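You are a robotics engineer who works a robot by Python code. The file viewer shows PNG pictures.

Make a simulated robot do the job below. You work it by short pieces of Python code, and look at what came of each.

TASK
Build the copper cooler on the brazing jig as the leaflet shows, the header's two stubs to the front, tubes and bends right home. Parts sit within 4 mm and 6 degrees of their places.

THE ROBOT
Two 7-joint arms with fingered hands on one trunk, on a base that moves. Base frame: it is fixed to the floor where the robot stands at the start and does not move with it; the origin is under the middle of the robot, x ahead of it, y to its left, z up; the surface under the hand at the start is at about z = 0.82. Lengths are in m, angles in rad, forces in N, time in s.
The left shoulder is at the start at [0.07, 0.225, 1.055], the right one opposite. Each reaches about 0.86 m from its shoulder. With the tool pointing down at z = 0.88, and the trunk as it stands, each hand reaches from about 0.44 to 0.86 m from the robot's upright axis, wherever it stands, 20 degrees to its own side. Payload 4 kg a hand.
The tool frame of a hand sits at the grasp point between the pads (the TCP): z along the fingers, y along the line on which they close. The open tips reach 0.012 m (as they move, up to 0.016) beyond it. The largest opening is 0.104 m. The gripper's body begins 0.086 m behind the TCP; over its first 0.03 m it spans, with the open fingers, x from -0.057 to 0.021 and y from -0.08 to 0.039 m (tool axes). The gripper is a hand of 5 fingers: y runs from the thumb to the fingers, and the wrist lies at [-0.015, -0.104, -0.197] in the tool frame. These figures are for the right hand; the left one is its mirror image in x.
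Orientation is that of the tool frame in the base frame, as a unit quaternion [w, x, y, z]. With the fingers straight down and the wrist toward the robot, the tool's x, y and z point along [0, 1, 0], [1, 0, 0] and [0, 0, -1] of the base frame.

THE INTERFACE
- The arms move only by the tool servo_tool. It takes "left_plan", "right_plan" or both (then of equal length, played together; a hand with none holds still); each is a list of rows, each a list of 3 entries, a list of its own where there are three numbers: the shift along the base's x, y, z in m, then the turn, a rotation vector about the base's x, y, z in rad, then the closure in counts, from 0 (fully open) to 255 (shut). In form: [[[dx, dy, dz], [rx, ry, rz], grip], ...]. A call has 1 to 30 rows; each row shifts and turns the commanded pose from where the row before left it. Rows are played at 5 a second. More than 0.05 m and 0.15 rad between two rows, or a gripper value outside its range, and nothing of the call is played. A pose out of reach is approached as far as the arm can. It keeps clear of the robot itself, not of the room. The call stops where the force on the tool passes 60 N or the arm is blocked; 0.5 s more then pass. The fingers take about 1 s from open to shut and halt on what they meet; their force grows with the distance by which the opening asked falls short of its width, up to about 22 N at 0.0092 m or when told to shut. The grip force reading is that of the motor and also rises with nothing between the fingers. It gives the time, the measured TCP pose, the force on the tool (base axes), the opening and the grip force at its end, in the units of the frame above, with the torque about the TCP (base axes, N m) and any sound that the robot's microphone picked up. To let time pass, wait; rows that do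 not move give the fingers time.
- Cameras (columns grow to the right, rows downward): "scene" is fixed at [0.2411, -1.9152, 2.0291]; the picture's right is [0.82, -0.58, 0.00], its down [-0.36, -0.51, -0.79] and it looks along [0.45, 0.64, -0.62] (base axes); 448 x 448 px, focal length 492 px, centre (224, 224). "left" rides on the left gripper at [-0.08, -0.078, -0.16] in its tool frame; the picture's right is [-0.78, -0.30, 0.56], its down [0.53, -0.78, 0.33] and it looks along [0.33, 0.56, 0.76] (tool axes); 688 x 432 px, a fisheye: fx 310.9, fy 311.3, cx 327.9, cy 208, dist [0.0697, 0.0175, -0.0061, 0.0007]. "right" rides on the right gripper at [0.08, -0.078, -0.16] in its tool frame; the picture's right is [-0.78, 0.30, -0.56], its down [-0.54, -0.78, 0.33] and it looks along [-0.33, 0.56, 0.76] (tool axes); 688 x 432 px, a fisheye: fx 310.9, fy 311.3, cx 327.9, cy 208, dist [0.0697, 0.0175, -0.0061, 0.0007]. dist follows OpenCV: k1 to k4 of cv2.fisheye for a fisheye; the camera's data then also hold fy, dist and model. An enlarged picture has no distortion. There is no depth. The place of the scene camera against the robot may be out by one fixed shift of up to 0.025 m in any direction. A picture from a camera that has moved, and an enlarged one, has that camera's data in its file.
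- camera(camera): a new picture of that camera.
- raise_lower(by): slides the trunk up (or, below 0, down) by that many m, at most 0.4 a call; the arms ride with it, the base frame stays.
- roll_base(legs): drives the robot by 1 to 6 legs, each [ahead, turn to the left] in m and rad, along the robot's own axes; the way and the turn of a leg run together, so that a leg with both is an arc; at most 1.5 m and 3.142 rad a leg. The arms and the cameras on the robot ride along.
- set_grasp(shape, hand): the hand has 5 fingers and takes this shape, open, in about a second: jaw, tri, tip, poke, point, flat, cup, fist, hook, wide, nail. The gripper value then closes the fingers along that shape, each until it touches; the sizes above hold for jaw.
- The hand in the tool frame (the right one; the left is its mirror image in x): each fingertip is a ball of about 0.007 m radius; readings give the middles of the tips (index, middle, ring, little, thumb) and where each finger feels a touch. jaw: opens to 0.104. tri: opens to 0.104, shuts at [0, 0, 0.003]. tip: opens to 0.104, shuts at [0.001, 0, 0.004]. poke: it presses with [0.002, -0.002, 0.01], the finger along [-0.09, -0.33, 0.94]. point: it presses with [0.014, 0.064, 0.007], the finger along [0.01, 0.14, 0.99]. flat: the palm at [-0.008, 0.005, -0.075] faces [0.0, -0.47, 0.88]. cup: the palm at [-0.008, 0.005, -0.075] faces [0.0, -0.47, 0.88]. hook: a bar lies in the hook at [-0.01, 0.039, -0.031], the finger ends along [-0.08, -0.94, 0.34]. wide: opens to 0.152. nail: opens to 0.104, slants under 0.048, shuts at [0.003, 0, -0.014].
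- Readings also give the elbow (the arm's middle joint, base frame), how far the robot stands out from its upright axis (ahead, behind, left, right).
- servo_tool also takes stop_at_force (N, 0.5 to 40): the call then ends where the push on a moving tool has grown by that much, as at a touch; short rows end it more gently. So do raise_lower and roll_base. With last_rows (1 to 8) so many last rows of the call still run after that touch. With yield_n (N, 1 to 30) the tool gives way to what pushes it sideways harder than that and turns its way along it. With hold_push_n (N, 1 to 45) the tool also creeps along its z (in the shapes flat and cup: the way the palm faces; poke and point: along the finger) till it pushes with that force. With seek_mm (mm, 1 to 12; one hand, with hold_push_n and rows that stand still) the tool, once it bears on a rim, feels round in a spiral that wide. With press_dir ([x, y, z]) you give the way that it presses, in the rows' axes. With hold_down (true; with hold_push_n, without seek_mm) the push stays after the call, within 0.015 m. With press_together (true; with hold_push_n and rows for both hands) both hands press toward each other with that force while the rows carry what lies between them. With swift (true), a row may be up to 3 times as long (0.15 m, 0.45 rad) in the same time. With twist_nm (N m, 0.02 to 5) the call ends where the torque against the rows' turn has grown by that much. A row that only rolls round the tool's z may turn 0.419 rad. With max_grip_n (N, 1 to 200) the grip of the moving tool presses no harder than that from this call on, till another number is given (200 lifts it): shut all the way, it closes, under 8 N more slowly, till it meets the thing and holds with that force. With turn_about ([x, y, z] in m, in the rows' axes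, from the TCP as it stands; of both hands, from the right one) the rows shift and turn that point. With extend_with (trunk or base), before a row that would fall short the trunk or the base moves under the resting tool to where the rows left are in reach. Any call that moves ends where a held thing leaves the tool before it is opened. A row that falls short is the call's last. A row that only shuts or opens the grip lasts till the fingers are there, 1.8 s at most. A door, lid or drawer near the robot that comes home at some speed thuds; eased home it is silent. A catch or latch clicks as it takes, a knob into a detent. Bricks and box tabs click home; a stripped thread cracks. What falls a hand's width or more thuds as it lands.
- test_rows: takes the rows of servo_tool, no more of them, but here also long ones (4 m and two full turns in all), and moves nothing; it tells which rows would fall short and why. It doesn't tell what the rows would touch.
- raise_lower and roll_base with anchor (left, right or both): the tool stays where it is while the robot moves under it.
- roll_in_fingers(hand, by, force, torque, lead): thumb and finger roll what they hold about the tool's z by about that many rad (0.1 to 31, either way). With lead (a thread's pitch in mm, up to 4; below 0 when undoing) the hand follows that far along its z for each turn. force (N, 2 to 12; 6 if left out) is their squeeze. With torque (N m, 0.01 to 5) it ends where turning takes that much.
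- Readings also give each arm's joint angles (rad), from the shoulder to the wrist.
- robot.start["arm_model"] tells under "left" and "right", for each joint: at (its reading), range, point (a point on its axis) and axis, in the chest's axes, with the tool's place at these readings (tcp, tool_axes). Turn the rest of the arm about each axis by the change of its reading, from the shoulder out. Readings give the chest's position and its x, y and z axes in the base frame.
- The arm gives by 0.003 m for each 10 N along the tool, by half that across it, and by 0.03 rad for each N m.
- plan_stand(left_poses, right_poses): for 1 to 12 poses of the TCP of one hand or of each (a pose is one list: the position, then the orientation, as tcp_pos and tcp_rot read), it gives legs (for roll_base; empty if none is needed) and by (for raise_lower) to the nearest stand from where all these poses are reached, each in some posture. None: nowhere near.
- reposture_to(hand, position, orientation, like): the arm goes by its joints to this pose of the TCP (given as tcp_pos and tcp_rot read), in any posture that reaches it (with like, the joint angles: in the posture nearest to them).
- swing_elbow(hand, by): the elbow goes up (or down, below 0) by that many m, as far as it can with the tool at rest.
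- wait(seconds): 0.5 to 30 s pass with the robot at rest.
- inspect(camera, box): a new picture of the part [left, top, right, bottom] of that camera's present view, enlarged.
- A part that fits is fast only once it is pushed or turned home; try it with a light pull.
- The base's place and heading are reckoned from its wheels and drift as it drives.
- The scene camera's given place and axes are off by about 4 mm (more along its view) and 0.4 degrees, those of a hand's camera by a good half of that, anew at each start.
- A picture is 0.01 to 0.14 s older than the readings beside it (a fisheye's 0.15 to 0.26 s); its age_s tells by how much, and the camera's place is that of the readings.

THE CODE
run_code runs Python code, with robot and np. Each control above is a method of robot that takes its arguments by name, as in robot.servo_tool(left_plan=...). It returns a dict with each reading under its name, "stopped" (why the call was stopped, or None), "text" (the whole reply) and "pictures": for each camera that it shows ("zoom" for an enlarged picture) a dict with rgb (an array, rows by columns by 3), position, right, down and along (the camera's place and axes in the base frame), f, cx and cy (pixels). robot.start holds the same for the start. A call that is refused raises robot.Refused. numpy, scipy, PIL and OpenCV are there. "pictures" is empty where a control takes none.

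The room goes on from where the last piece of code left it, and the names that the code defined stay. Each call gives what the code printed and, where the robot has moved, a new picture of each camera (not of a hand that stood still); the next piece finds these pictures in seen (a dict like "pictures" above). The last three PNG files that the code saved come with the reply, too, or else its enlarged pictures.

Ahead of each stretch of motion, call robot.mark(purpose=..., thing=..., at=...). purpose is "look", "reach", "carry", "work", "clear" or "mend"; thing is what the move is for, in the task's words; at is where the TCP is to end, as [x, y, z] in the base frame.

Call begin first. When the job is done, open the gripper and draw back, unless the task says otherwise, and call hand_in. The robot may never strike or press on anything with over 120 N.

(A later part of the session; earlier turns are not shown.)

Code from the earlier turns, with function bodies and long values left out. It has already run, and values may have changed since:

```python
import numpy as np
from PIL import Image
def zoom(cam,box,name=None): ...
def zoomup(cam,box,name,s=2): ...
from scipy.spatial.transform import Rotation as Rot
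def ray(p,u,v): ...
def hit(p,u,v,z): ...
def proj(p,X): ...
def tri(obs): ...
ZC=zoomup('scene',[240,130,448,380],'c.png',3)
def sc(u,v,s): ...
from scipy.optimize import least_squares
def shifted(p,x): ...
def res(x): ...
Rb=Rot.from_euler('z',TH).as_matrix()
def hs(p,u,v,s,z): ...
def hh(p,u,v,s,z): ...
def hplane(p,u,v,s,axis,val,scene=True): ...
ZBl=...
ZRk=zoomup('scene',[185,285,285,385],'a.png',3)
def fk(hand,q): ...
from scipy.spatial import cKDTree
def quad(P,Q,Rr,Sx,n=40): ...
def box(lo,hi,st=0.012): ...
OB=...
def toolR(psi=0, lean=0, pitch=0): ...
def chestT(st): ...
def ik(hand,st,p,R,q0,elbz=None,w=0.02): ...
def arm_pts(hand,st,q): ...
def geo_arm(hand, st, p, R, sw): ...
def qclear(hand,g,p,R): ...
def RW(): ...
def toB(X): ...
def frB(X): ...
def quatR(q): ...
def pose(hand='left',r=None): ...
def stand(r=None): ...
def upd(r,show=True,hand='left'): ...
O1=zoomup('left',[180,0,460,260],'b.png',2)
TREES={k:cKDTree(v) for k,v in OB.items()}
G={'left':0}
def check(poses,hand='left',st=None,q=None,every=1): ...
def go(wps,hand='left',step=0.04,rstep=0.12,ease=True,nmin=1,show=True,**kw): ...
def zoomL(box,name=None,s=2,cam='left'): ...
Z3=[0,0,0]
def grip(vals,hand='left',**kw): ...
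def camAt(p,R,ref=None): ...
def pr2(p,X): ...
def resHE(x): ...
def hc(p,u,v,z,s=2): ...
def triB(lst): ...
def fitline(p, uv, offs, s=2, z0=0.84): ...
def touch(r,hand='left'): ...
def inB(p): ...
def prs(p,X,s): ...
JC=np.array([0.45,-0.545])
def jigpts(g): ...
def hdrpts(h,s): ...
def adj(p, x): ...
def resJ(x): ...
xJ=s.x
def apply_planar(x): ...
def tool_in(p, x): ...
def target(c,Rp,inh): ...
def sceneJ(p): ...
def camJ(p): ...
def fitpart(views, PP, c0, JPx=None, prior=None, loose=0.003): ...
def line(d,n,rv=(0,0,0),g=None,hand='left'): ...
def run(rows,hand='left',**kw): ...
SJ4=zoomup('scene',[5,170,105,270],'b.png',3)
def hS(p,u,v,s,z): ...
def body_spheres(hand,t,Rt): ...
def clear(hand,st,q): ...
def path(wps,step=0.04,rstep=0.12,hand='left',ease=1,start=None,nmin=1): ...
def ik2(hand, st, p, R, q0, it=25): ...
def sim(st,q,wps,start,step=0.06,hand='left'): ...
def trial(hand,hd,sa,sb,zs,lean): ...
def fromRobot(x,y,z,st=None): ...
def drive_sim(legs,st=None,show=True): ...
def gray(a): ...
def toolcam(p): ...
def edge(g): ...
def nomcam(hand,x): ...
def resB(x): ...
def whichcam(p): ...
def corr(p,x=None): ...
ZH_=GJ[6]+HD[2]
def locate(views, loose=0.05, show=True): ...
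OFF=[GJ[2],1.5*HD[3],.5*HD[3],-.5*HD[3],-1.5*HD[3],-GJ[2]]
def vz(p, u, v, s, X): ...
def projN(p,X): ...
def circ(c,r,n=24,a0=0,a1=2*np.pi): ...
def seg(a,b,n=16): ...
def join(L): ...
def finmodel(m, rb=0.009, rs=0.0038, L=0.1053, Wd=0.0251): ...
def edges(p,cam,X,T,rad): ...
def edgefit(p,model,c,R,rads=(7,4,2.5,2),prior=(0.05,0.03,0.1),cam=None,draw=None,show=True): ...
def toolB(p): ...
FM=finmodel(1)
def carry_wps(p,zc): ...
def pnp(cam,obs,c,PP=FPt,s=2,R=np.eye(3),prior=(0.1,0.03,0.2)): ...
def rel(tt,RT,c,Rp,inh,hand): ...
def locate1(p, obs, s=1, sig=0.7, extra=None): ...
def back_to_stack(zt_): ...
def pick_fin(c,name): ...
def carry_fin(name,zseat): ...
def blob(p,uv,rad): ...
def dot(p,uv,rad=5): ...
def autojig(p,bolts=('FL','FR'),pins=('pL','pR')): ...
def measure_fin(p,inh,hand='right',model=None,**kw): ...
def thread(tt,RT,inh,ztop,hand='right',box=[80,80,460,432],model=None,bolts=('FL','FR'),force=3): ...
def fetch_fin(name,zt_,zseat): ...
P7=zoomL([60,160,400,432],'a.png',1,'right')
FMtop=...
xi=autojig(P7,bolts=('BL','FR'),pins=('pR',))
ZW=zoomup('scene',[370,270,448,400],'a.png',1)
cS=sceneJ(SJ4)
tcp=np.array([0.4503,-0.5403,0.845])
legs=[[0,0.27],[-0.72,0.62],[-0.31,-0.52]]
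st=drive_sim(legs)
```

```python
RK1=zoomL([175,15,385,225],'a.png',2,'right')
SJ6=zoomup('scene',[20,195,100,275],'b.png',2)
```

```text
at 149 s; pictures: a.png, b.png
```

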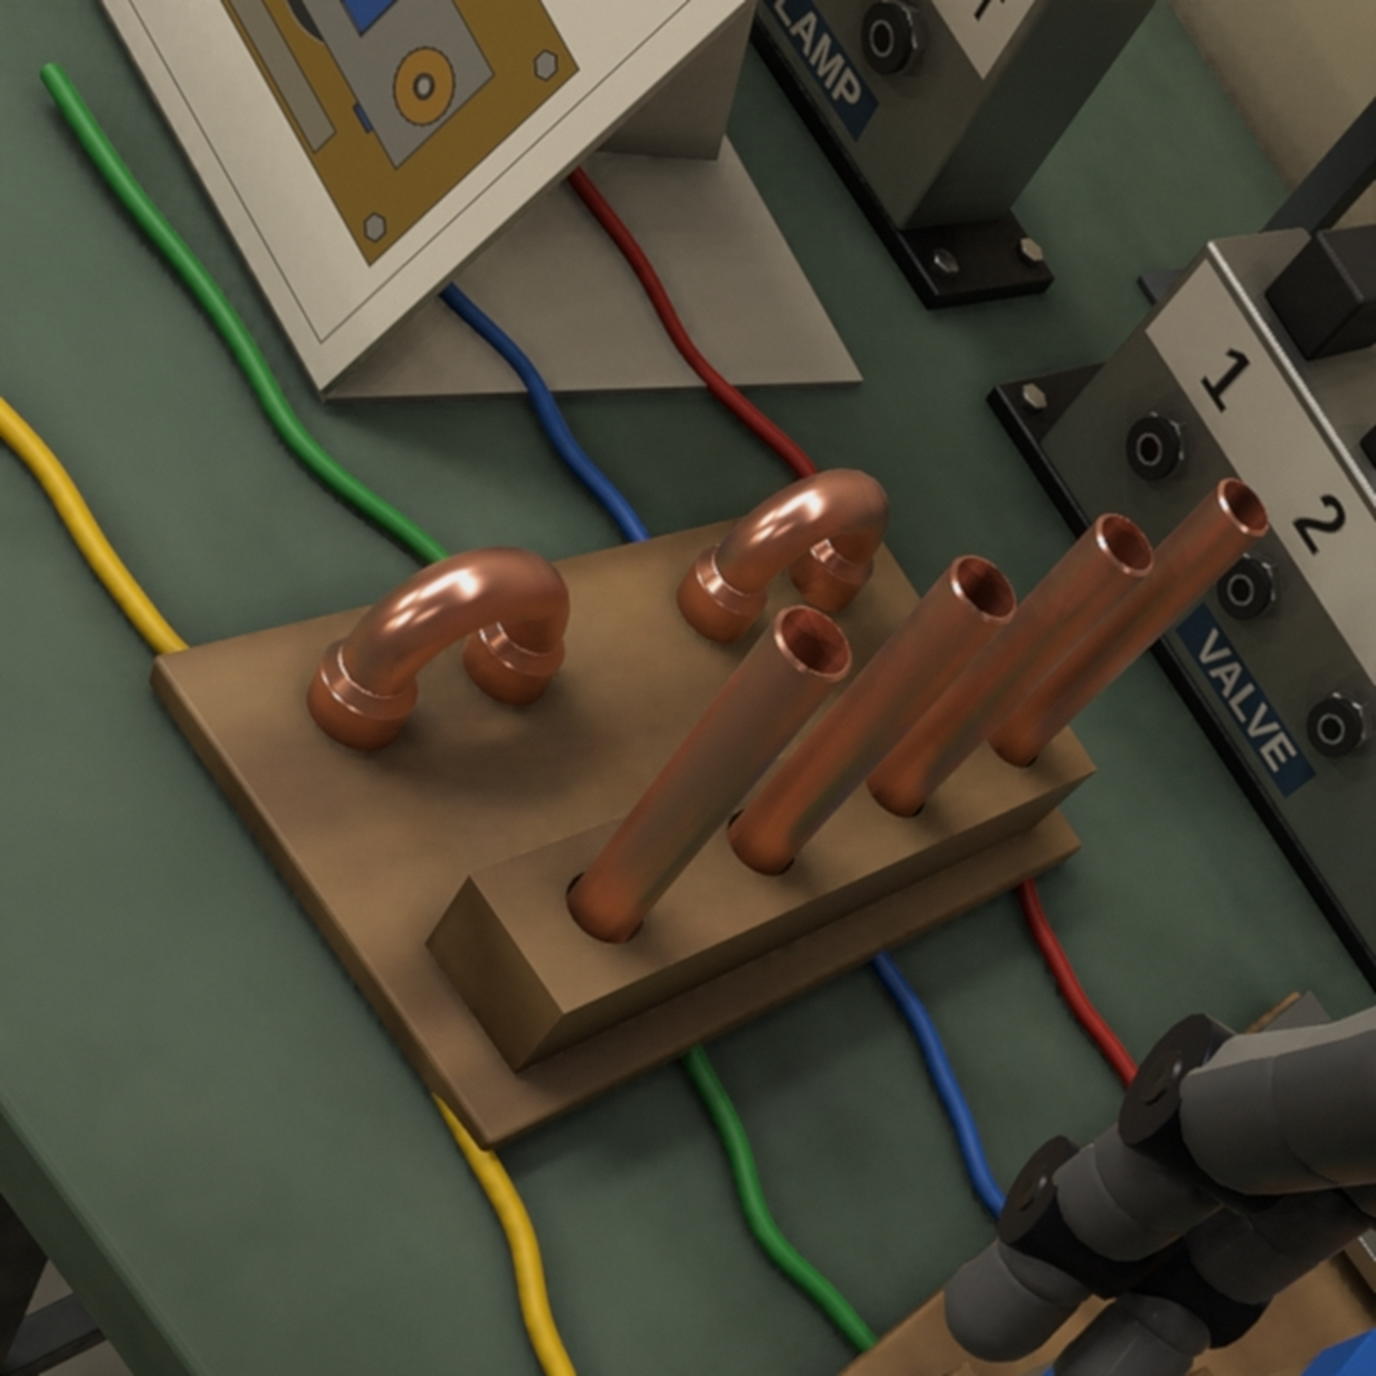

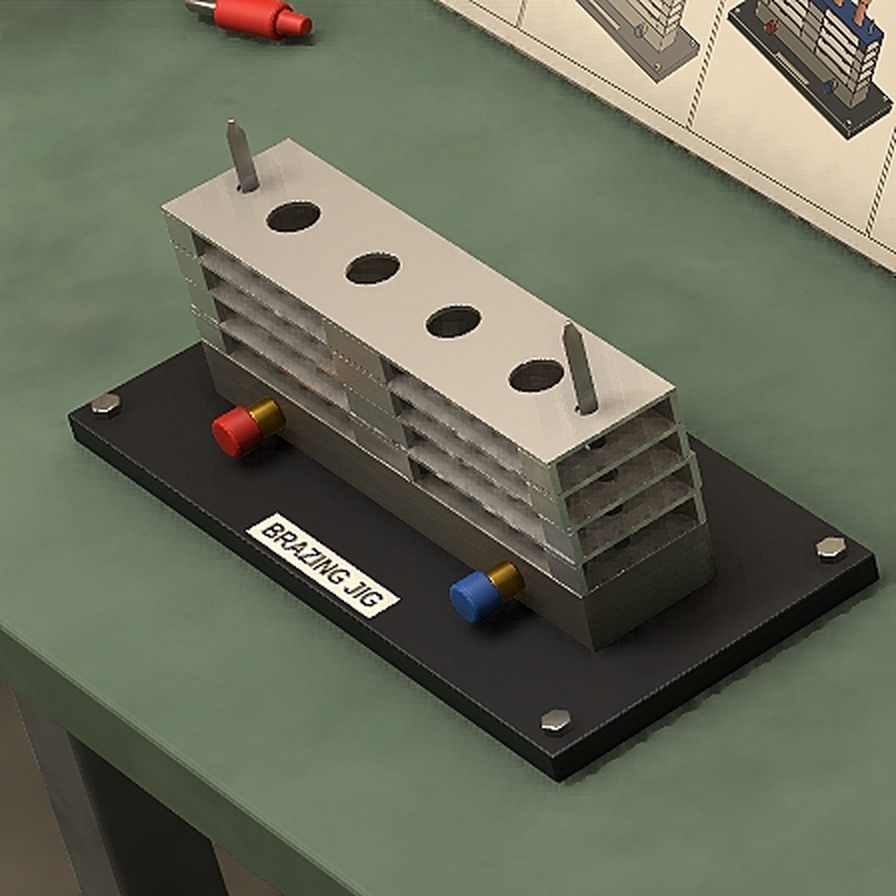

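```python
cs=sceneJ(ZRk); ch=camJ(RK1)
prs_=dict(lf=((323,393),(152,472),0.823),lb=((862,380),(724,71),0.823),r1=((157,657),(96,820),0.831),r2=((490,1140),(541,1140),0.831),r3=((1080,845),(1168,499),0.831),
 k1=((564,1013),(545,972),None),k2=((469,877),(416,884),None),k3=((1095,770),(1100,420),None),t1=((812,644),(556,553),None),t2=((982,590),(708,409),None),t3=((1124,545),(853,273),None),t4=((1242,508),(993,143),None))
def f(y):
    q=adj(ch,y); r=[]
    for k,(a,b,z) in prs_.items():
        X,_=tri([(q,*sc(*a,2)),(cs,*sc(*b,3))]); r+=list((prs(q,X,2)-a)/4)
        if z: r.append((X[2]-z)/0.002)
    return np.r_[r,y/[.05,.05,.0015,.003,.003,.05]]
so=least_squares(f,np.zeros(6),x_scale=0.01); y=so.x; print(y,np.round(so.fun,1))
q=adj(ch,y); RK={k:tri([(q,*sc(*a,2)),(cs,*sc(*b,3))])[0] for k,(a,b,z) in prs_.items()}
for k,v in RK.items(): print(k,v)
apply_planar(y); print(np.round(stand(),3)); st=stand()
q=np.array([1.1,0.9,-1.8,1.0,0.7,-0.8,1.6])
for dz in (0,-0.06):
  for p in ([0.949,-1.676,0.835],[0.949,-1.78,0.835],[0.9555,-1.685,0.835]):
    s2=list(st); s2[3]+=dz
    q,e=ik2('right',s2,p,toolR(-0.07,-0.22),np.array([1.1,0.9,-1.8,1.0,0.7,-0.8,1.6])); print(dz,round(e,4),np.round(q,1),arm_pts('right',s2,q)[0][3],{k:v for k,v in clear('right',s2,q).items() if v<0.1})
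```

```text
[-0.0016  0.021  -0.0004 -0.0003  0.0005  0.0031] [ 0.2  0.1 -0.3  0.1  0.1  0.1  0.2  0.1  0.  -0.1  0.1 -0.1  0.   0.   0.5  0.1 -0.1  0.1 -0.2  0.   0.2  0.  -0.1  0.  -0.2  0.  -0.2  0.  -0.1
 -0.   0.4 -0.3 -0.1  0.2  0.1]
lf [ 0.4827 -1.2018  0.8225]
lb [ 0.6713 -1.2254  0.8232]
r1 [ 0.395  -1.2647  0.831 ]
r2 [ 0.394  -1.3941  0.8307]
r3 [ 0.6224 -1.3957  0.832 ]
k1 [ 0.4082 -1.3832  0.8643]
k2 [ 0.4073 -1.3482  0.8655]
k3 [ 0.6076 -1.3844  0.8645]
t1 [ 0.432  -1.3661  0.9646]
t2 [ 0.4828 -1.3659  0.9639]
t3 [ 0.5324 -1.3664  0.9644]
t4 [ 0.5829 -1.3665  0.9638]
[ 0.079 -1.908  1.264  1.359]
0 0.0086 [ 0.8  0.8 -1.5  0.1  1.7 -0.3  0.9] [ 0.5836 -1.8189  1.1899] {'chart': 0.016, 'valves': 0.036, 'wall': 0.028}
0 0.0 [ 0.7  1.1 -1.9  0.5  1.9 -0.1  1.1] [ 0.6188 -1.8964  1.2312] {'valves': 0.071, 'wall': 0.02, 'plates': 0.012}
0 0.0113 [ 0.8  0.8 -1.5  0.1  1.7 -0.3  0.8] [ 0.5852 -1.8234  1.1902] {'chart': 0.026, 'valves': 0.04, 'wall': 0.023}
-0.06 0.0 [ 0.9  1.1 -1.7  0.6  1.3 -0.4  1.4] [ 0.6267 -1.8678  1.1992] {'chart': 0.018, 'valves': 0.037, 'wall': 0.02}
-0.06 0.0 [ 0.9  1.3 -1.9  0.9  1.2 -0.2  1.6] [ 0.6375 -1.9349  1.2344] {'valves': 0.071, 'wall': 0.02, 'plates': 0.012}
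-0.06 0.0 [ 0.9  1.1 -1.7  0.6  1.4 -0.4  1.3] [ 0.626  -1.8682  1.197 ] {'chart': 0.029, 'valves': 0.041, 'wall': 0.014}
at 149 s; pictures: none, as the robot has not moved
```

```python
RB=toolR(-0.07,-0.22)
wps=[([0.52,-1.66,1.08],toolR(0.2,-0.1),100),([0.86,-1.775,1.085],RB,108)]
rows,poses=path(wps,hand='right',step=0.044); check(poses,'right',every=3); t_=robot.test_rows(right_plan=rows)['text']; print(t_[:80])
if t_.startswith('every'):
    r=go(wps,'right',step=0.044)
    r=upd(robot.raise_lower(by=-0.075),True,'right')
    B1=zoomL([20,20,330,330],'a.png',1,'right')
```

```text
0 [ 0.318 -1.518  1.034] e0.000 elb [ 0.52 -1.65  1.32] [ 1.4  0.4 -1.9  2.   0.9 -1.8  2.5] {}
3 [ 0.415 -1.597  1.065] e0.000 elb [ 0.61 -1.76  1.34] [ 1.5  0.8 -1.9  2.4  0.9 -1.8  2.6] {}
6 [ 0.521 -1.66   1.08 ] e0.000 elb [ 0.64 -1.92  1.35] [ 1.6  1.4 -2.   2.5  0.7 -1.7  2.3] {}
9 [ 0.633 -1.71   1.083] e0.000 elb [ 0.61 -2.06  1.35] [ 1.7  1.8 -2.   2.4  0.6 -1.4  2. ] {}
12 [ 0.754 -1.751  1.085] e0.000 elb [ 0.58 -2.1   1.34] [ 1.7  1.9 -1.9  2.1  0.7 -1.2  1.7] {}
15 [ 0.86  -1.775  1.085] e0.000 elb [ 0.59 -2.08  1.34] [ 1.7  1.9 -1.9  1.7  0.9 -1.   1.5] {}
every row is in reach
right fingertips at the last pose, as now bent (base frame
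t 152.3 stop: None | tcp [ 0.8596 -1.774   1.0843] F [0.2, 0.1, 0.9] T [-0.04, -0.01, 0.0] open 0.0598 grip 0.0
   stand [ 0.079 -1.908  1.264  1.357] elbow [ 0.591  -2.082   1.3434] q [1.639, 1.894, -1.868, 1.698, 0.901, -0.967, 1.487] {}
    ["right joints allow a turn about the tool's z of: [2.443, -0.698]"]
   err [-0.4312  0.9583 -0.7   ] mm [0.0012 0.0039 0.0019]
t 153.7 stop: None | tcp [ 0.8586 -1.774   1.0094] F [-0.1, 0.7, -1.0] T [0.0, -0.02, -0.01] open 0.0598 grip 0.1
   stand [ 0.079 -1.908  1.264  1.287] elbow [ 0.5907 -2.081   1.2704] q [1.686, 1.895, -1.909, 1.698, 0.883, -0.972, 1.489] {}
at 154 s; pictures: scene, right, left, a.png
```

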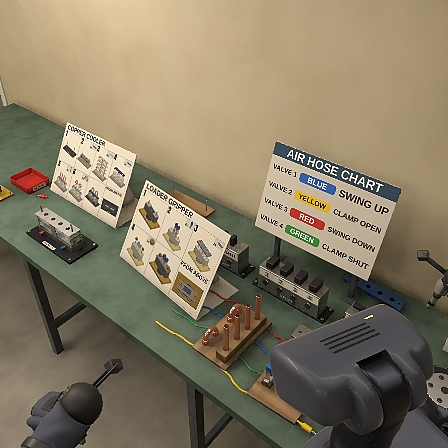

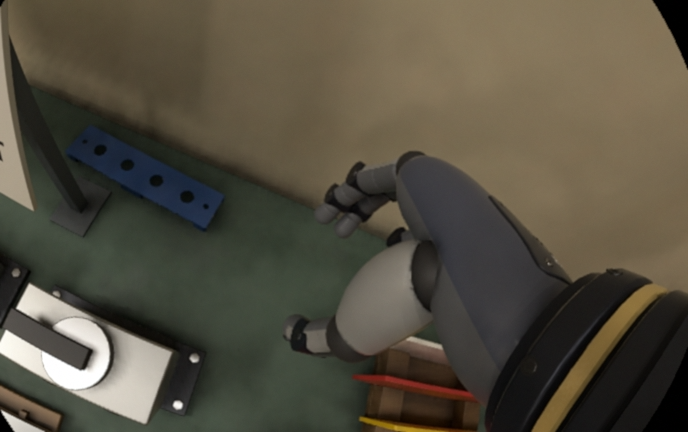

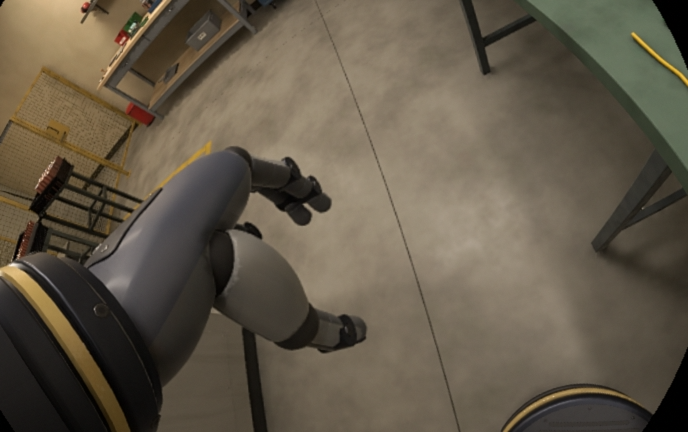

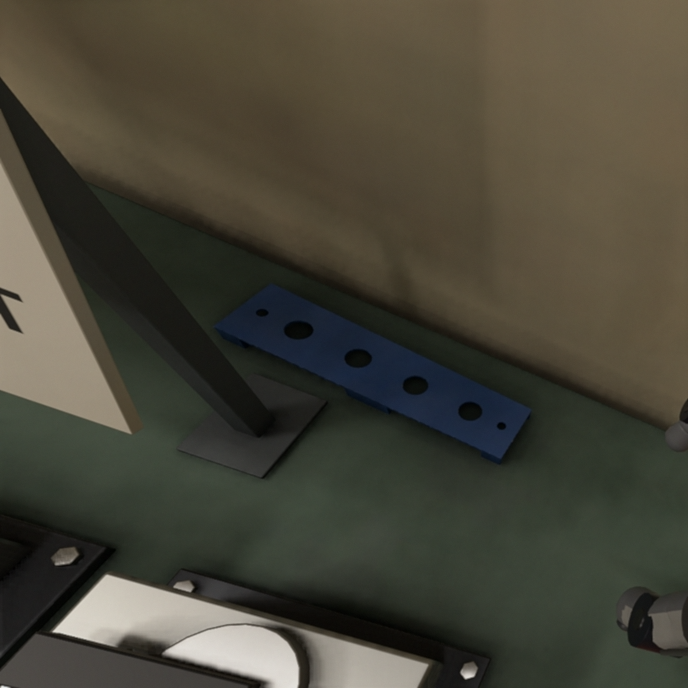

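```python
B2=zoomL([60,95,235,270],None,1,'right'); Rr=seen['right']; Rr['tool']=B2['tool']
cb=camJ(B1); print('cam',cb['position'])
print(fitline(B1,[(262,313),(298.5,330),(358.5,358),(415,385),(469.5,411),(501.5,425.7)],OFF,s=1))
c0,yw,_=fitline(B1,[(262,313),(298.5,330),(358.5,358),(415,385),(469.5,411),(501.5,425.7)],OFF,s=1)
cB,RBp=edgefit(B2,FMtop,c0,Rot.from_euler('z',yw).as_matrix(),prior=(0.003,0.003,0.1),rads=(4,2.5,2),draw='a.png')
print('wall',hit(cb,100,191,0.821),hit(cb,400,310,0.821),hit(cb,660,425,0.821),'post foot',hit(cb,327,402,0.824),hit(cb,263,476,0.824))
print('chart BR',tri([(cb,137,432),(sceneJ(ZC),*sc(913,811,3))]))
cr=camJ(Rr)
for n,uv in dict(red=(354,378),yel=(360,420),white=(410,339)).items(): print(n,[hit(cr,*uv,z) for z in (0.90,0.94,0.98)])
print('valve TBR',hit(cb,432,661,0.915),'base',hit(cb,490,657,0.826))
print('tab', [hit(cb,*uv,0.822) for uv in [(480,455),(499,464),(349,396),(388,412)]])
```

```text
cam [ 0.7861 -1.7264  1.1819]
(array([ 0.9541, -1.5746,  0.8352]), np.float64(-0.06517309137431068), np.float64(0.0002409411135826378))
  fit c [ 0.9537 -1.5751  0.8361] rot [ 0.0019 -0.0009 -0.0651] n 176 / 176 med 0.53 in 0.78
wall [ 1.0097 -1.3317  0.821 ] [ 1.0196 -1.5455  0.821 ] [ 1.0181 -1.7917  0.821 ] post foot [ 0.9187 -1.5506  0.824 ] [ 0.856  -1.5504  0.824 ]
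chart BR (array([ 0.8242, -1.5912,  0.9853]), [np.float64(0.0012458734631800728), np.float64(0.0012458734631798434)])
red [array([ 0.8092, -1.8666,  0.9   ]), array([ 0.8059, -1.8467,  0.94  ]), array([ 0.8027, -1.8268,  0.98  ])]
yel [array([ 0.7717, -1.8821,  0.9   ]), array([ 0.7738, -1.86  ,  0.94  ]), array([ 0.7758, -1.8379,  0.98  ])]
white [array([ 0.8625, -1.9232,  0.9   ]), array([ 0.8517, -1.8953,  0.94  ]), array([ 0.8408, -1.8673,  0.98  ])]
valve TBR [ 0.7845 -1.7056  0.915 ] base [ 0.7948 -1.7308  0.826 ]
tab [array([ 0.9238, -1.6614,  0.822 ]), array([ 0.9226, -1.6774,  0.822 ]), array([ 0.93  , -1.5587,  0.822 ]), array([ 0.9294, -1.5875,  0.822 ])]
at 154 s; pictures: a.png
```

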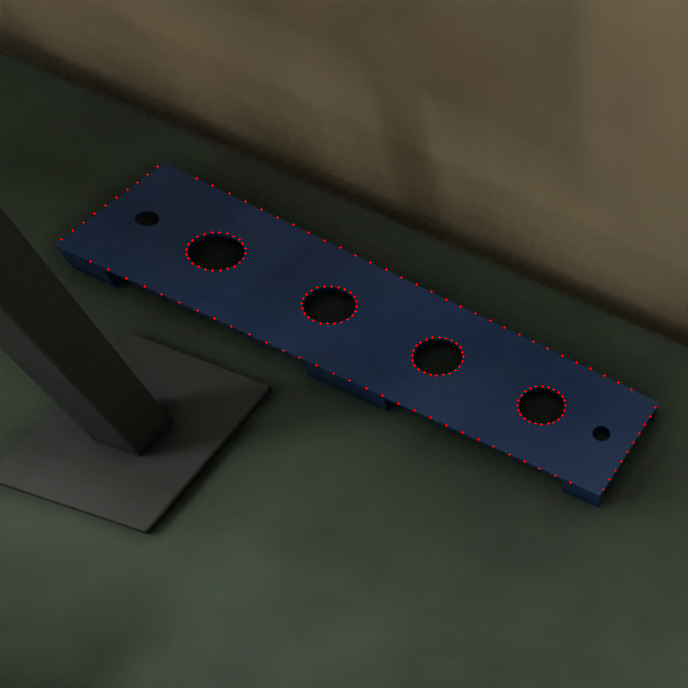

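```python
C1=zoomL([340,310,490,432],'a.png',1,'right')
sub=Image.fromarray(O1['rgb']).crop((250,0,380,130)).resize((650,650),Image.LANCZOS); sub.save('b.png')
```

```text
at 154 s; pictures: a.png, b.png
```

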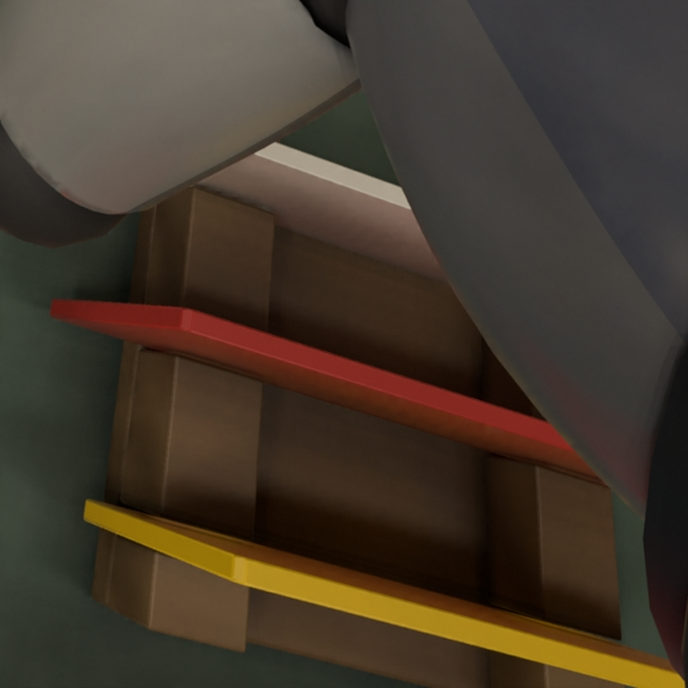

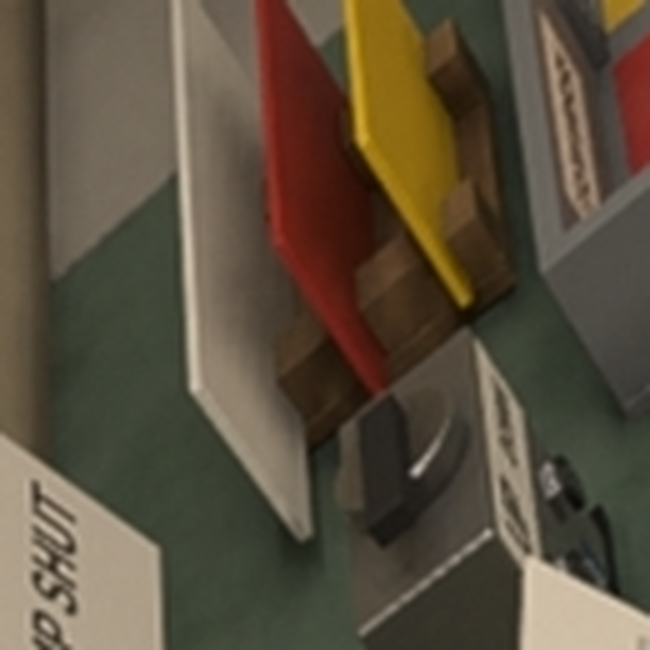

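```python
cO=corr(O1); cO['position']=Rb.T@cO['position']
for k in('right','down','along'): cO[k]=Rb.T@cO[k]
cO=adj(cO,xJ[30:36])
wb=hit(cO,311,107.5,0.829); wb2=hit(sceneJ(ZW),431,275,0.829); print('white bottom',wb,wb2)
d=ray(cO,289,77.5); o=cO['position']; print('white top',o+d*(wb[1]-o[1])/d[1])
print('red',tri([(camJ(C1),185,318),(cO,305.4,48.6)]),hit(camJ(C1),52,308,0.829))
OB['plates']=np.r_[box([.865,-2.1,.82],[.885,-1.865,.93]),box([.81,-2.1,.82],[.825,-1.89,.92]),box([.765,-2.1,.82],[.78,-1.9,.91])]; TREES['plates']=cKDTree(OB['plates'])
OB['valves']=np.r_[box([.735,-1.715,.82],[.80,-1.57,.945]),box([.735,-1.5,.82],[.80,-1.25,.94])]; TREES['valves']=cKDTree(OB['valves'])
OB['chart']=np.r_[quad([.83,-1.165,.982],[.828,-1.592,.984],[.922,-1.592,1.268],[.925,-1.165,1.268],60),box([.88,-1.54,.82],[.90,-1.52,1.17])]; TREES['chart']=cKDTree(OB['chart'])
RB=toolR(-0.065,-0.21); Rpl=Rot.from_euler('z',-0.065).as_matrix(); gE=cB+Rpl@[-0.001,-0.0965,0]; print(gE)
wps=[([0.925,-1.725,0.925],RB,108),([gE[0],gE[1]-0.003,0.865],RB,108),([gE[0],gE[1],0.842],RB,108)]
rows,poses=path(wps,hand='right',step=0.03); q=check(poses,'right')
q=check([(np.array([gE[0]-0.004*k,gE[1]-0.035*k,0.835]),RB) for k in range(4)],'right',q=q)
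```

```text
white bottom [ 0.8625 -1.8624  0.829 ] [ 0.8633 -1.8486  0.829 ]
white top [ 0.8632 -1.8624  0.9017]
red (array([ 0.8141, -1.897 ,  0.9087]), [np.float64(0.0016164998844755319), np.float64(0.0016164998844756084)]) [ 0.8158 -1.9001  0.829 ]
[ 0.9465 -1.6713  0.8361]
0 [ 0.869 -1.77   1.   ] e0.000 elb [ 0.6  -2.07  1.27] [ 1.7  1.8 -1.9  1.6  0.9 -0.9  1.5] {}
1 [ 0.887 -1.76   0.98 ] e0.000 elb [ 0.61 -2.05  1.27] [ 1.7  1.8 -2.   1.5  0.9 -0.8  1.5] {}
2 [ 0.903 -1.748  0.96 ] e0.000 elb [ 0.62 -2.02  1.28] [ 1.7  1.7 -2.1  1.4  0.9 -0.8  1.6] {}
3 [ 0.917 -1.735  0.94 ] e0.000 elb [ 0.63 -1.99  1.28] [ 1.6  1.6 -2.1  1.3  1.  -0.7  1.6] {'wall': 0.052}
4 [ 0.928 -1.721  0.92 ] e0.000 elb [ 0.64 -1.96  1.27] [ 1.6  1.5 -2.2  1.2  1.  -0.6  1.6] {'chart': 0.054, 'wall': 0.042}
5 [ 0.938 -1.701  0.9  ] e0.000 elb [ 0.64 -1.92  1.27] [ 1.5  1.4 -2.2  1.   1.1 -0.5  1.6] {'chart': 0.033, 'wall': 0.032}
6 [ 0.945 -1.681  0.88 ] e0.000 elb [ 0.64 -1.89  1.25] [ 1.4  1.2 -2.3  0.9  1.3 -0.4  1.6] {'chart': 0.017, 'wall': 0.025}
7 [ 0.946 -1.673  0.856] e0.000 elb [ 0.64 -1.87  1.23] [ 1.3  1.2 -2.2  0.8  1.4 -0.4  1.6] {'chart': 0.014, 'valves': 0.049, 'wall': 0.023}
8 [ 0.946 -1.671  0.842] e0.000 elb [ 0.63 -1.86  1.22] [ 1.2  1.1 -2.2  0.7  1.5 -0.4  1.5] {'chart': 0.016, 'valves': 0.044, 'wall': 0.023}
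0 [ 0.946 -1.671  0.835] e0.000 elb [ 0.63 -1.85  1.22] [ 1.2  1.1 -2.2  0.7  1.5 -0.3  1.5] {'chart': 0.017, 'valves': 0.041, 'wall': 0.023}
1 [ 0.942 -1.706  0.835] e0.000 elb [ 0.64 -1.88  1.23] [ 1.3  1.2 -2.3  0.8  1.3 -0.3  1.7] {'chart': 0.044, 'valves': 0.043, 'wall': 0.027}
2 [ 0.938 -1.741  0.835] e0.000 elb [ 0.64 -1.91  1.24] [ 1.3  1.3 -2.3  0.9  1.1 -0.3  1.8] {'valves': 0.058, 'wall': 0.031, 'plates': 0.047}
3 [ 0.934 -1.776  0.835] e0.000 elb [ 0.64 -1.93  1.25] [ 1.3  1.4 -2.3  1.   1.  -0.3  1.9] {'wall': 0.035, 'plates': 0.017}
at 154 s; pictures: none, as the robot has not moved
```

```python
wps=[([0.922,-1.73,0.925],RB,108),([gE[0]-0.001,gE[1]-0.006,0.866],RB,108),([gE[0],gE[1],0.841],RB,108)]
r=go(wps,'right',step=0.028)
if not r['stopped']:
    r=run(line([0,0,-0.010],5,hand='right'),'right',stop_at_force=2)
B3=zoomL([20,60,400,432],'a.png',1,'right')
c_,R_=edgefit(B3,join([circ([0,o,0],0.009) for o in OFF[2:5]]+[seg([s*.0251,.06,0],[s*.0251,-.07,0],30) for s in (1,-1)]),cB,Rpl,prior=(0.003,0.003,0.1),rads=(6,3,2))
tt,RT=toolB(B3); print('plate in tool',RT.T@(c_+R_@[0,-0.0965,0]-tt),R_.T@(tt-c_))
```

```text
t 156.0 stop: None | tcp [ 0.9465 -1.6722  0.8406] F [-0.2, 0.1, 0.6] T [-0.01, 0.0, 0.0] open 0.0598 grip 0.0
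   stand [ 0.079 -1.908  1.264  1.282] elbow [ 0.6345 -1.8578  1.2208] q [1.194, 1.148, -2.119, 0.742, 1.384, -0.387, 1.513] {'chart': 0.022, 'valves': 0.045, 'wall': 0.021}
    ["right joints allow a turn about the tool's z of: [0.524, -0.175]"]
   err [-0.0172 -0.8846 -0.4   ] mm [ 0.0006  0.0005 -0.0022]
t 157.6 stop: stopped in row 5 (right hand): the force on the tool changed by as much as was asked; the commanded pose now lies on the row's line, as far along as the tool got | tcp [ 0.9478 -1.6718  0.8342] F [-0.4, 0.9, 0.6] T [-0.02, -0.03, -0.02] open 0.0598 grip 0.1
   stand [ 0.079 -1.908  1.264  1.282] elbow [ 0.6342 -1.8573  1.2135] q [1.159, 1.126, -2.105, 0.702, 1.419, -0.374, 1.487] {'chart': 0.025, 'valves': 0.041, 'wall': 0.02}
    ["right joints allow a turn about the tool's z of: [0.524, -0.175]", "stopped in row 5 (right hand): the force on the tool changed by as much as was asked; the commanded pose now lies on the row's line, as far along as the tool got"]
  fit c [ 0.9539 -1.5721  0.8335] rot [-0.0002 -0.0129 -0.0664] n 132 / 132 med 0.42 in 0.83
plate in tool [ 0.0031 -0.0006  0.0014] [ 0.0006 -0.0998  0.0007]
at 158 s; pictures: scene, right, a.png
```

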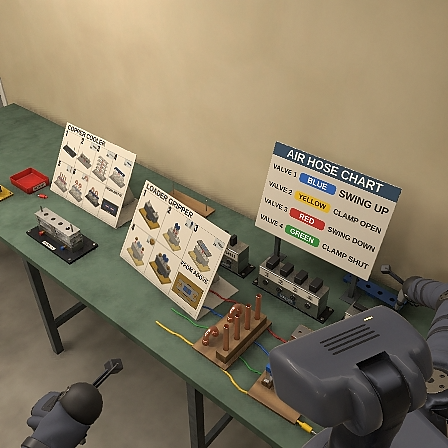

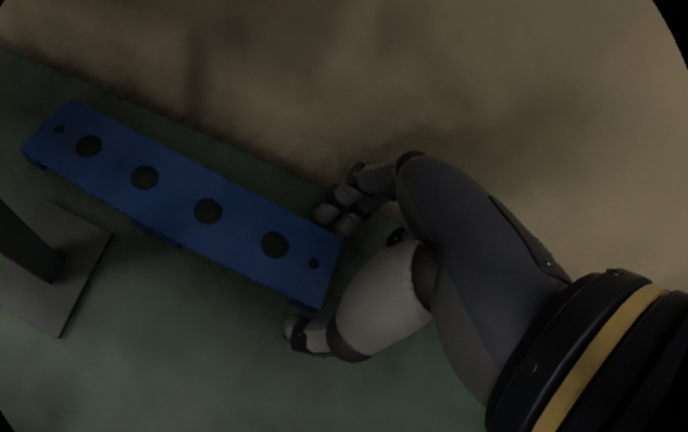

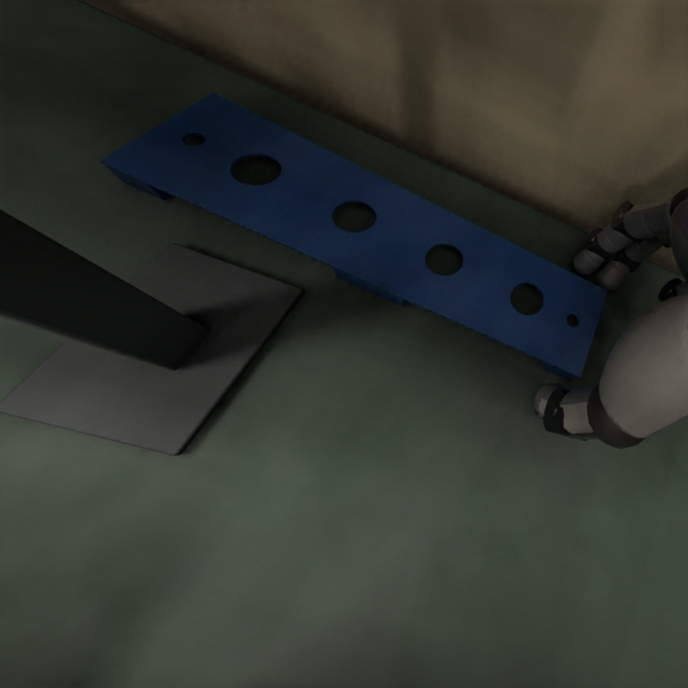

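```python
rows=[[list(RW()@[-0.0005,0.003,0.0006]),Z3,114],[Z3,Z3,255]]
r=run(rows,'right',max_grip_n=10); print(r['right_fingertips'],touch(r,'right'))
if 0.04<r['right_opening']<0.052:
    robot.mark(purpose='carry',thing='blue top plate',at=list(frB([0.935,-1.779,0.835])))
    p,R=pose('right')
    r=go([(p+[-0.011,-0.11,0],R,255)],'right',step=0.02,ease=2)
B4=zoomL([20,60,400,432],'a.png',1,'right')
c_,R_=edgefit(B4,join([circ([0,o,0],0.009) for o in OFF[1:5]]+[seg([s*.0251,.1,0],[s*.0251,-.07,0],30) for s in (1,-1)]),cB+[-0.011,-0.107,-0.001],Rpl,prior=(0.003,0.003,0.1),rads=(10,6,3,2),draw='a.png')
```

```text
t 158.7 stop: None | tcp [ 0.9469 -1.6677  0.8341] F [0.9, 0.5, 0.3] T [-0.02, -0.03, 0.01] open 0.0468 grip 9.5
   stand [ 0.079 -1.908  1.264  1.282] elbow [ 0.6323 -1.8545  1.2108] q [1.162, 1.121, -2.1, 0.696, 1.421, -0.382, 1.482] {'chart': 0.022, 'valves': 0.043, 'wall': 0.02}
    ["right joints allow a turn about the tool's z of: [0.524, -0.175]"]
[[0.0094, 0.031, 0.0044], [-0.0086, 0.0315, 0.0029], [-0.0249, -0.0066, -0.0621], [-0.0353, -0.0064, -0.0677], [0.0012, -0.0284, 0.0025]] ['right_touch: [[0.0087, 0.0256, 0.0041], [-0.0083, 0.0256, 0.0026], -, -, [0.0003, -0.0244, 0.0024]]']
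t 161.2 stop: None | tcp [ 0.9354 -1.7787  0.8344] F [-0.2, -1.3, 0.2] T [0.0, -0.02, -0.05] open 0.0464 grip 9.8
   stand [ 0.079 -1.908  1.264  1.282] elbow [ 0.6381 -1.9415  1.2445] q [1.124, 1.403, -2.091, 0.998, 1.038, -0.288, 1.784] {'valves': 0.068, 'wall': 0.031, 'plates': 0.011}
    ["right joints allow a turn about the tool's z of: [1.047, -1.047]"]
   err [-0.5225 -1.0151  0.3   ] mm [-0.0028  0.0004  0.    ]
  fit c [ 0.9429 -1.6837  0.8347] rot [ 0.0012 -0.0115 -0.075 ] n 156 / 156 med 0.45 in 0.83
at 161 s; pictures: scene, right, a.png
```

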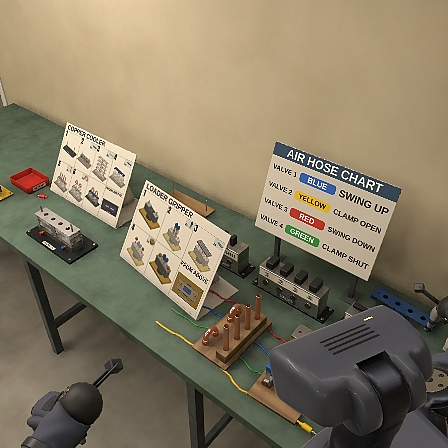

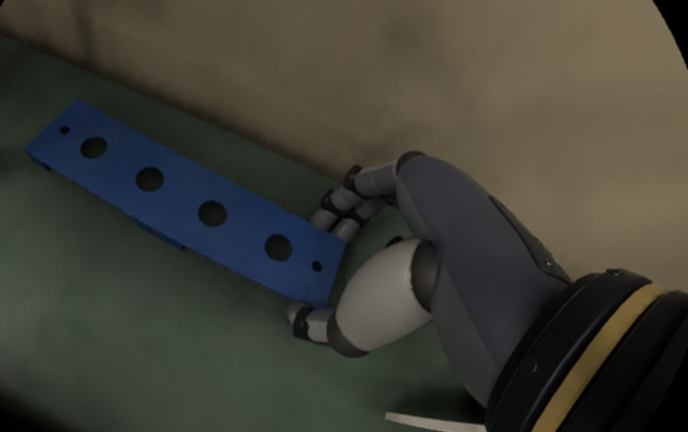

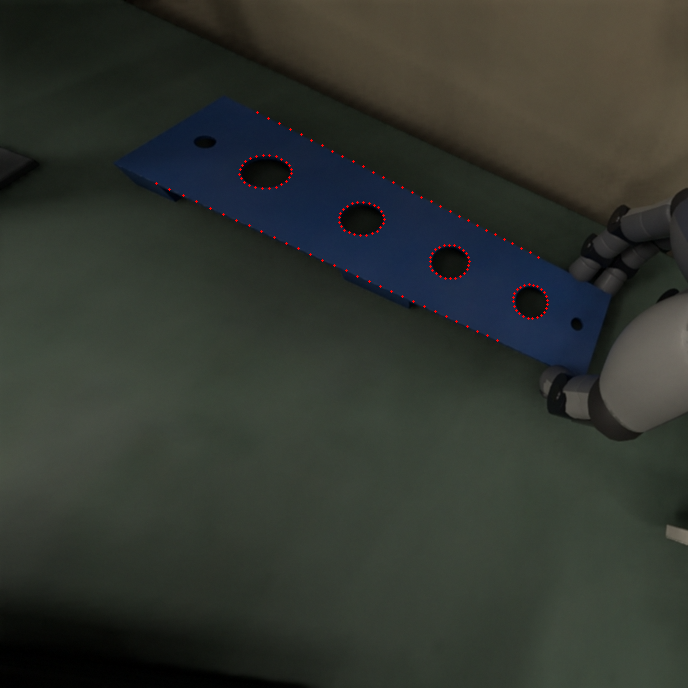

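```python
robot.mark(purpose='reach',thing='blue top plate',at=list(frB([c_[0],c_[1],0.8345])))
upd(robot.servo_tool(right_plan=[[Z3,Z3,100]],max_grip_n=200),False,'right'); G['right']=100
RB=toolR(-0.075,-0.13); p,R=pose('right')
wps=[((p+c_)/2+[0,0,0.005],toolR(-0.07,-0.17),100),([c_[0]-0.0005,c_[1]-0.001,0.8348],RB,100)]
rows,poses=path(wps,hand='right',step=0.022); check(poses,'right',every=2)
r=go(wps,'right',step=0.022)
r=grip([122,255],'right'); print(touch(r,'right'))
B5=zoomL([80,80,460,432],None,1,'right')
c_,R_=edgefit(B5,FM,c_,R_,rads=(8,5,3,2),draw='a.png')
tt,RT=toolB(B5); inhB=(RT.T@(c_-tt),RT.T@R_); print(inhB[0])
```

```text
0 [ 0.936 -1.768  0.838] e0.000 elb [ 0.64 -1.94  1.24] [ 1.1  1.4 -2.1  1.   1.1 -0.3  1.8] {'wall': 0.033, 'plates': 0.026}
2 [ 0.939 -1.731  0.84 ] e0.000 elb [ 0.64 -1.91  1.23] [ 1.2  1.3 -2.1  0.9  1.2 -0.4  1.7] {'chart': 0.059, 'valves': 0.051, 'wall': 0.03}
4 [ 0.942 -1.694  0.837] e0.000 elb [ 0.64 -1.88  1.22] [ 1.2  1.2 -2.1  0.8  1.3 -0.5  1.5] {'chart': 0.023, 'valves': 0.039, 'wall': 0.027}
5 [ 0.942 -1.685  0.835] e0.000 elb [ 0.63 -1.87  1.21] [ 1.2  1.1 -2.1  0.7  1.3 -0.5  1.5] {'chart': 0.016, 'valves': 0.039, 'wall': 0.027}
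t 165.0 stop: None | tcp [ 0.9426 -1.6853  0.8351] F [0.3, 0.0, -0.3] T [-0.02, 0.0, -0.01] open 0.0617 grip 0.0
   stand [ 0.079 -1.908  1.264  1.282] elbow [ 0.6338 -1.8678  1.2105] q [1.143, 1.159, -2.016, 0.754, 1.297, -0.475, 1.503] {'chart': 0.024, 'valves': 0.041, 'wall': 0.024}
    ["right joints allow a turn about the tool's z of: [0.524, -0.349]"]
   err [ 0.1607 -0.6044  0.3   ] mm [0.0039 0.0019 0.003 ]
t 166.5 stop: None | tcp [ 0.9425 -1.6848  0.8348] F [-0.7, 1.1, 0.3] T [0.0, -0.02, -0.04] open 0.043 grip 21.6
   stand [ 0.079 -1.908  1.264  1.282] elbow [ 0.6338 -1.8678  1.2105] q [1.141, 1.157, -2.016, 0.752, 1.295, -0.475, 1.504] {'chart': 0.023, 'valves': 0.041, 'wall': 0.025}
    ["right joints allow a turn about the tool's z of: [0.524, -0.349]"]
[[0.0084, 0.0307, 0.0044], [-0.009, 0.0305, 0.0027], [-0.0244, -0.0066, -0.0615], [-0.036, -0.0075, -0.0685], [0.0001, -0.0279, 0.0024]]
['right_touch: [[0.0079, 0.0271, 0.004], [-0.0092, 0.0274, 0.0035], -, -, [-0.0003, -0.0231, 0.0031]]']
  fit c [ 0.9432 -1.6833  0.8356] rot [-0.0083 -0.0111 -0.0804] n 125 / 126 med 0.27 in 0.8
[ 0.0016  0.0006 -0.0006]
at 166 s; pictures: scene, right, a.png
```

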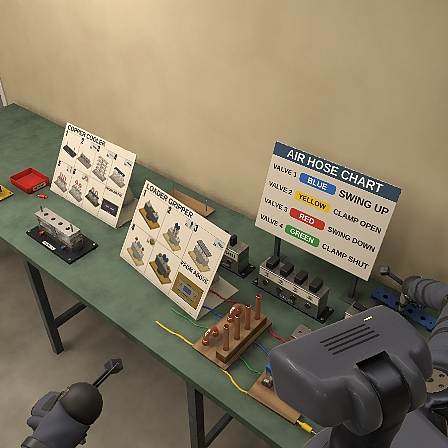

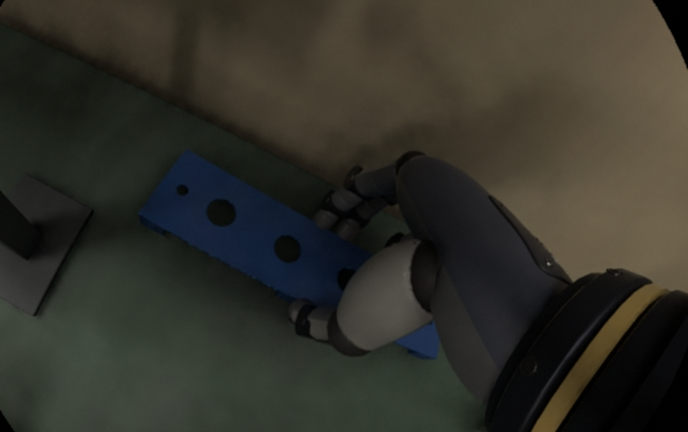

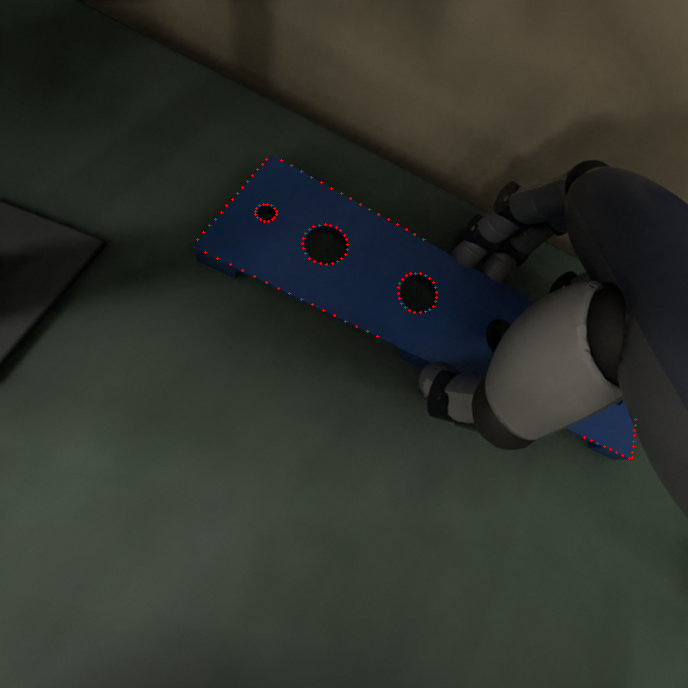

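```python
def standFrom(sa,sb,hd,zs):
    C=Rot.from_euler('z',hd).as_matrix(); ax=np.array([sa,sb,0])-C@[0.07,-0.225,0]; return (ax[0],ax[1],hd,zs)
del TREES['jig'],TREES['rack']
def trialT(st,yp=-0.5,yj=0.7):
    out=[]; q,e=ik('right',st,[0.48,-0.546,0.98],toolR(0,-0.13),[1.2,0.19,-1.76,1.69,0.8,-1.87,2.4],st[3]-0.08); print(np.round(st,2),'plate',round(e,3),np.round(q,1))
    cur=(np.array([0.48,-0.546,0.98]),toolR(0,-0.13))
    seq=[('t1',[([0.42,-0.95,1.04],toolR(0),0),([0.432,-1.366,0.95],toolR(yp),0)]),('j1',[([0.42,-0.95,1.08],toolR(0),0),([0.45,-0.479,1.06],toolR(yj),0),([0.45,-0.479,0.96],toolR(yj),0)]),
     ('t4',[([0.42,-0.95,1.06],toolR(0),0),([0.583,-1.366,0.95],toolR(yp),0)]),('j4',[([0.42,-0.95,1.08],toolR(0),0),([0.45,-0.611,1.06],toolR(yj),0),([0.45,-0.611,0.96],toolR(yj),0)]),
     ('b2',[([0.42,-0.95,1.06],toolR(0.8),0),([0.5,-1.3,1.0],toolR(1.57),0),([0.56,-1.295,0.885],toolR(1.57),0)]),('jb',[([0.5,-1.3,1.0],toolR(1.57),0),([0.42,-0.95,1.06],toolR(0.8),0),([0.45,-0.50,1.05],toolR(0),0),([0.45,-0.50,1.01],toolR(0),0)])]
    for n,w in seq:
        a=sim(st,q,w,cur,step=0.08,hand='right'); q=a[0]; cur=(np.array(w[-1][0],float),w[-1][1]); print('   ',n,np.array(a[1:4]),np.round(a[4],2),np.round(q,1))
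for a in [(0.2,-1.04,0.45,1.36),(0.16,-1.06,0.3,1.33)]: trialT(standFrom(*a))
```

```text
[ 0.04 -0.87  0.45  1.36] plate 0.0 [ 1.3 -0.1 -1.9  1.4  0.7 -1.4  2.2]
    t1 [0.092 0.125 0.   ] [ 0.13 -1.36  1.38] [ 1.4  2.3 -2.3  2.   0.2 -0.5  1.7]
    j1 [0.092 0.181 0.   ] [ 0.45 -0.84  1.26] [ 1.3 -0.2 -1.9  1.2  0.7 -1.1  1.5]
    t4 [0.06  0.145 0.   ] [ 0.26 -1.36  1.36] [ 1.4  1.9 -2.2  1.7  0.5 -0.5  1.6]
    j4 [0.061 0.164 0.   ] [ 0.5  -0.95  1.27] [ 1.3  0.2 -1.9  1.7  0.5 -1.2  1.6]
    b2 [0.028 0.094 0.   ] [ 0.36 -1.32  1.29] [ 0.1  1.4 -1.   0.9  2.7 -1.1 -2.3]
    jb [0.032 0.854 0.   ] [ 0.51 -1.07  1.48] [-1.2  2.6  1.6  2.4  2.9  2.  -1.7]
[ 0.03 -0.87  0.3   1.33] plate 0.0 [ 1.3 -0.2 -1.8  1.2  0.7 -1.4  2. ]
    t1 [0.103 0.098 0.   ] [ 0.09 -1.38  1.33] [ 1.5  2.1 -2.2  2.   0.5 -0.6  1.4]
    j1 [0.11  0.124 0.   ] [ 0.39 -0.87  1.2 ] [ 1.1 -0.3 -1.6  1.   0.6 -1.1  1.1]
    t4 [0.06  0.096 0.   ] [ 0.24 -1.38  1.33] [ 1.1  1.7 -1.8  1.7  0.7 -0.6  1.4]
    j4 [0.061 0.102 0.   ] [ 0.46 -0.99  1.21] [ 1.2  0.1 -1.7  1.6  0.6 -1.2  1.4]
    b2 [0.028 0.044 0.   ] [ 0.34 -1.33  1.27] [ 1.1  1.3 -1.9  0.9  2.7 -1.1 -2.2]
    jb [0.032 0.042 0.   ] [ 0.38 -0.84  1.23] [ 1.2 -0.4 -1.6  1.   0.6 -1.6  1.7]
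at 166 s; pictures: none, as the robot has not moved
```

```python
def trialT(st,yp=-0.5,yj=0.6):
    q,e=ik('right',st,[0.48,-0.546,0.98],toolR(0,-0.13),[1.2,0.19,-1.76,1.69,0.8,-1.87,2.4],st[3]-0.08); print(np.round(st,2),'plate',round(e,3),np.round(q,1))
    cur=(np.array([0.48,-0.546,0.98]),toolR(0,-0.13)); M=[0.51,-1.0,1.03]
    seq=[('t1',[(M,toolR(0),0),([0.432,-1.366,0.95],toolR(yp),0)]),('j1',[(M,toolR(0),0),([0.45,-0.479,1.06],toolR(yj),0),([0.45,-0.479,0.96],toolR(yj),0)]),
     ('t4',[(M,toolR(0),0),([0.51,-1.25,1.02],toolR(yp),0),([0.583,-1.366,0.95],toolR(yp),0)]),('j4',[([0.51,-1.25,1.03],toolR(yp),0),(M,toolR(0),0),([0.45,-0.611,1.06],toolR(yj),0),([0.45,-0.611,0.96],toolR(yj),0)]),
     ('b2',[(M,toolR(0.6),0),([0.48,-1.28,0.98],toolR(1.4),0),([0.56,-1.295,0.885],toolR(1.57),0)]),('jb',[([0.48,-1.28,0.98],toolR(1.4),0),(M,toolR(0.6),0),([0.45,-0.50,1.05],toolR(0),0),([0.45,-0.50,1.01],toolR(0),0)])]
    for n,w in seq:
        a=sim(st,q,w,cur,step=0.08,hand='right'); q=a[0]; cur=(np.array(w[-1][0],float),w[-1][1]); print('   ',n,np.array(a[1:4]),np.round(a[4],2),np.round(q,1))
for a in [(0.10,-1.05,0.35,1.29),(0.13,-1.05,0.45,1.33)]: trialT(standFrom(*a))
```

```text
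[-0.04 -0.86  0.35  1.29] plate 0.0 [ 1.3 -0.1 -1.6  1.2  0.7 -1.4  1.8]
    t1 [0.075 0.    0.26 ] [ 0.08 -1.38  1.32] [ 1.3  2.1 -1.9  2.   0.7 -0.6  1.3]
    j1 [0.072 0.    0.17 ] [ 0.36 -0.86  1.22] [ 1.3 -0.2 -1.7  1.   0.8 -1.1  1.2]
    t4 [0.06 0.   0.26] [ 0.21 -1.36  1.29] [ 1.4  1.6 -1.9  1.5  1.  -0.7  1.1]
    j4 [0.07 0.   0.26] [ 0.42 -0.98  1.22] [ 1.4  0.2 -1.7  1.6  0.7 -1.2  1.4]
    b2 [0.028 0.    0.15 ] [ 0.32 -1.28  1.22] [ 1.1  1.2 -1.9  0.6  2.7 -1.4 -2.2]
    jb [0.029 0.    0.06 ] [ 0.34 -0.83  1.23] [ 1.4 -0.3 -1.6  0.9  0.7 -1.5  1.6]
[-0.03 -0.88  0.45  1.33] plate 0.0 [ 1.3 -0.  -1.7  1.2  0.7 -1.4  1.9]
    t1 [0.075 0.    0.19 ] [ 0.09 -1.38  1.34] [ 1.5  2.2 -2.2  2.   0.5 -0.6  1.4]
    j1 [0.072 0.    0.2  ] [ 0.38 -0.84  1.26] [ 1.4 -0.2 -1.9  1.   0.9 -1.   1.4]
    t4 [0.06 0.   0.2 ] [ 0.23 -1.37  1.32] [ 1.6  1.8 -2.2  1.5  0.8 -0.6  1.3]
    j4 [0.07 0.   0.2 ] [ 0.44 -0.96  1.28] [ 1.4  0.2 -2.   1.6  0.7 -1.1  1.6]
    b2 [0.028 0.    0.1  ] [ 0.34 -1.3   1.25] [ 0.8  1.3 -1.5  0.7  2.7 -1.3 -2.2]
    jb [0.029 0.784 0.   ] [ 0.44 -1.08  1.45] [-1.2  2.6  1.6  2.3  2.9  2.  -1.6]
at 166 s; pictures: none, as the robot has not moved
```

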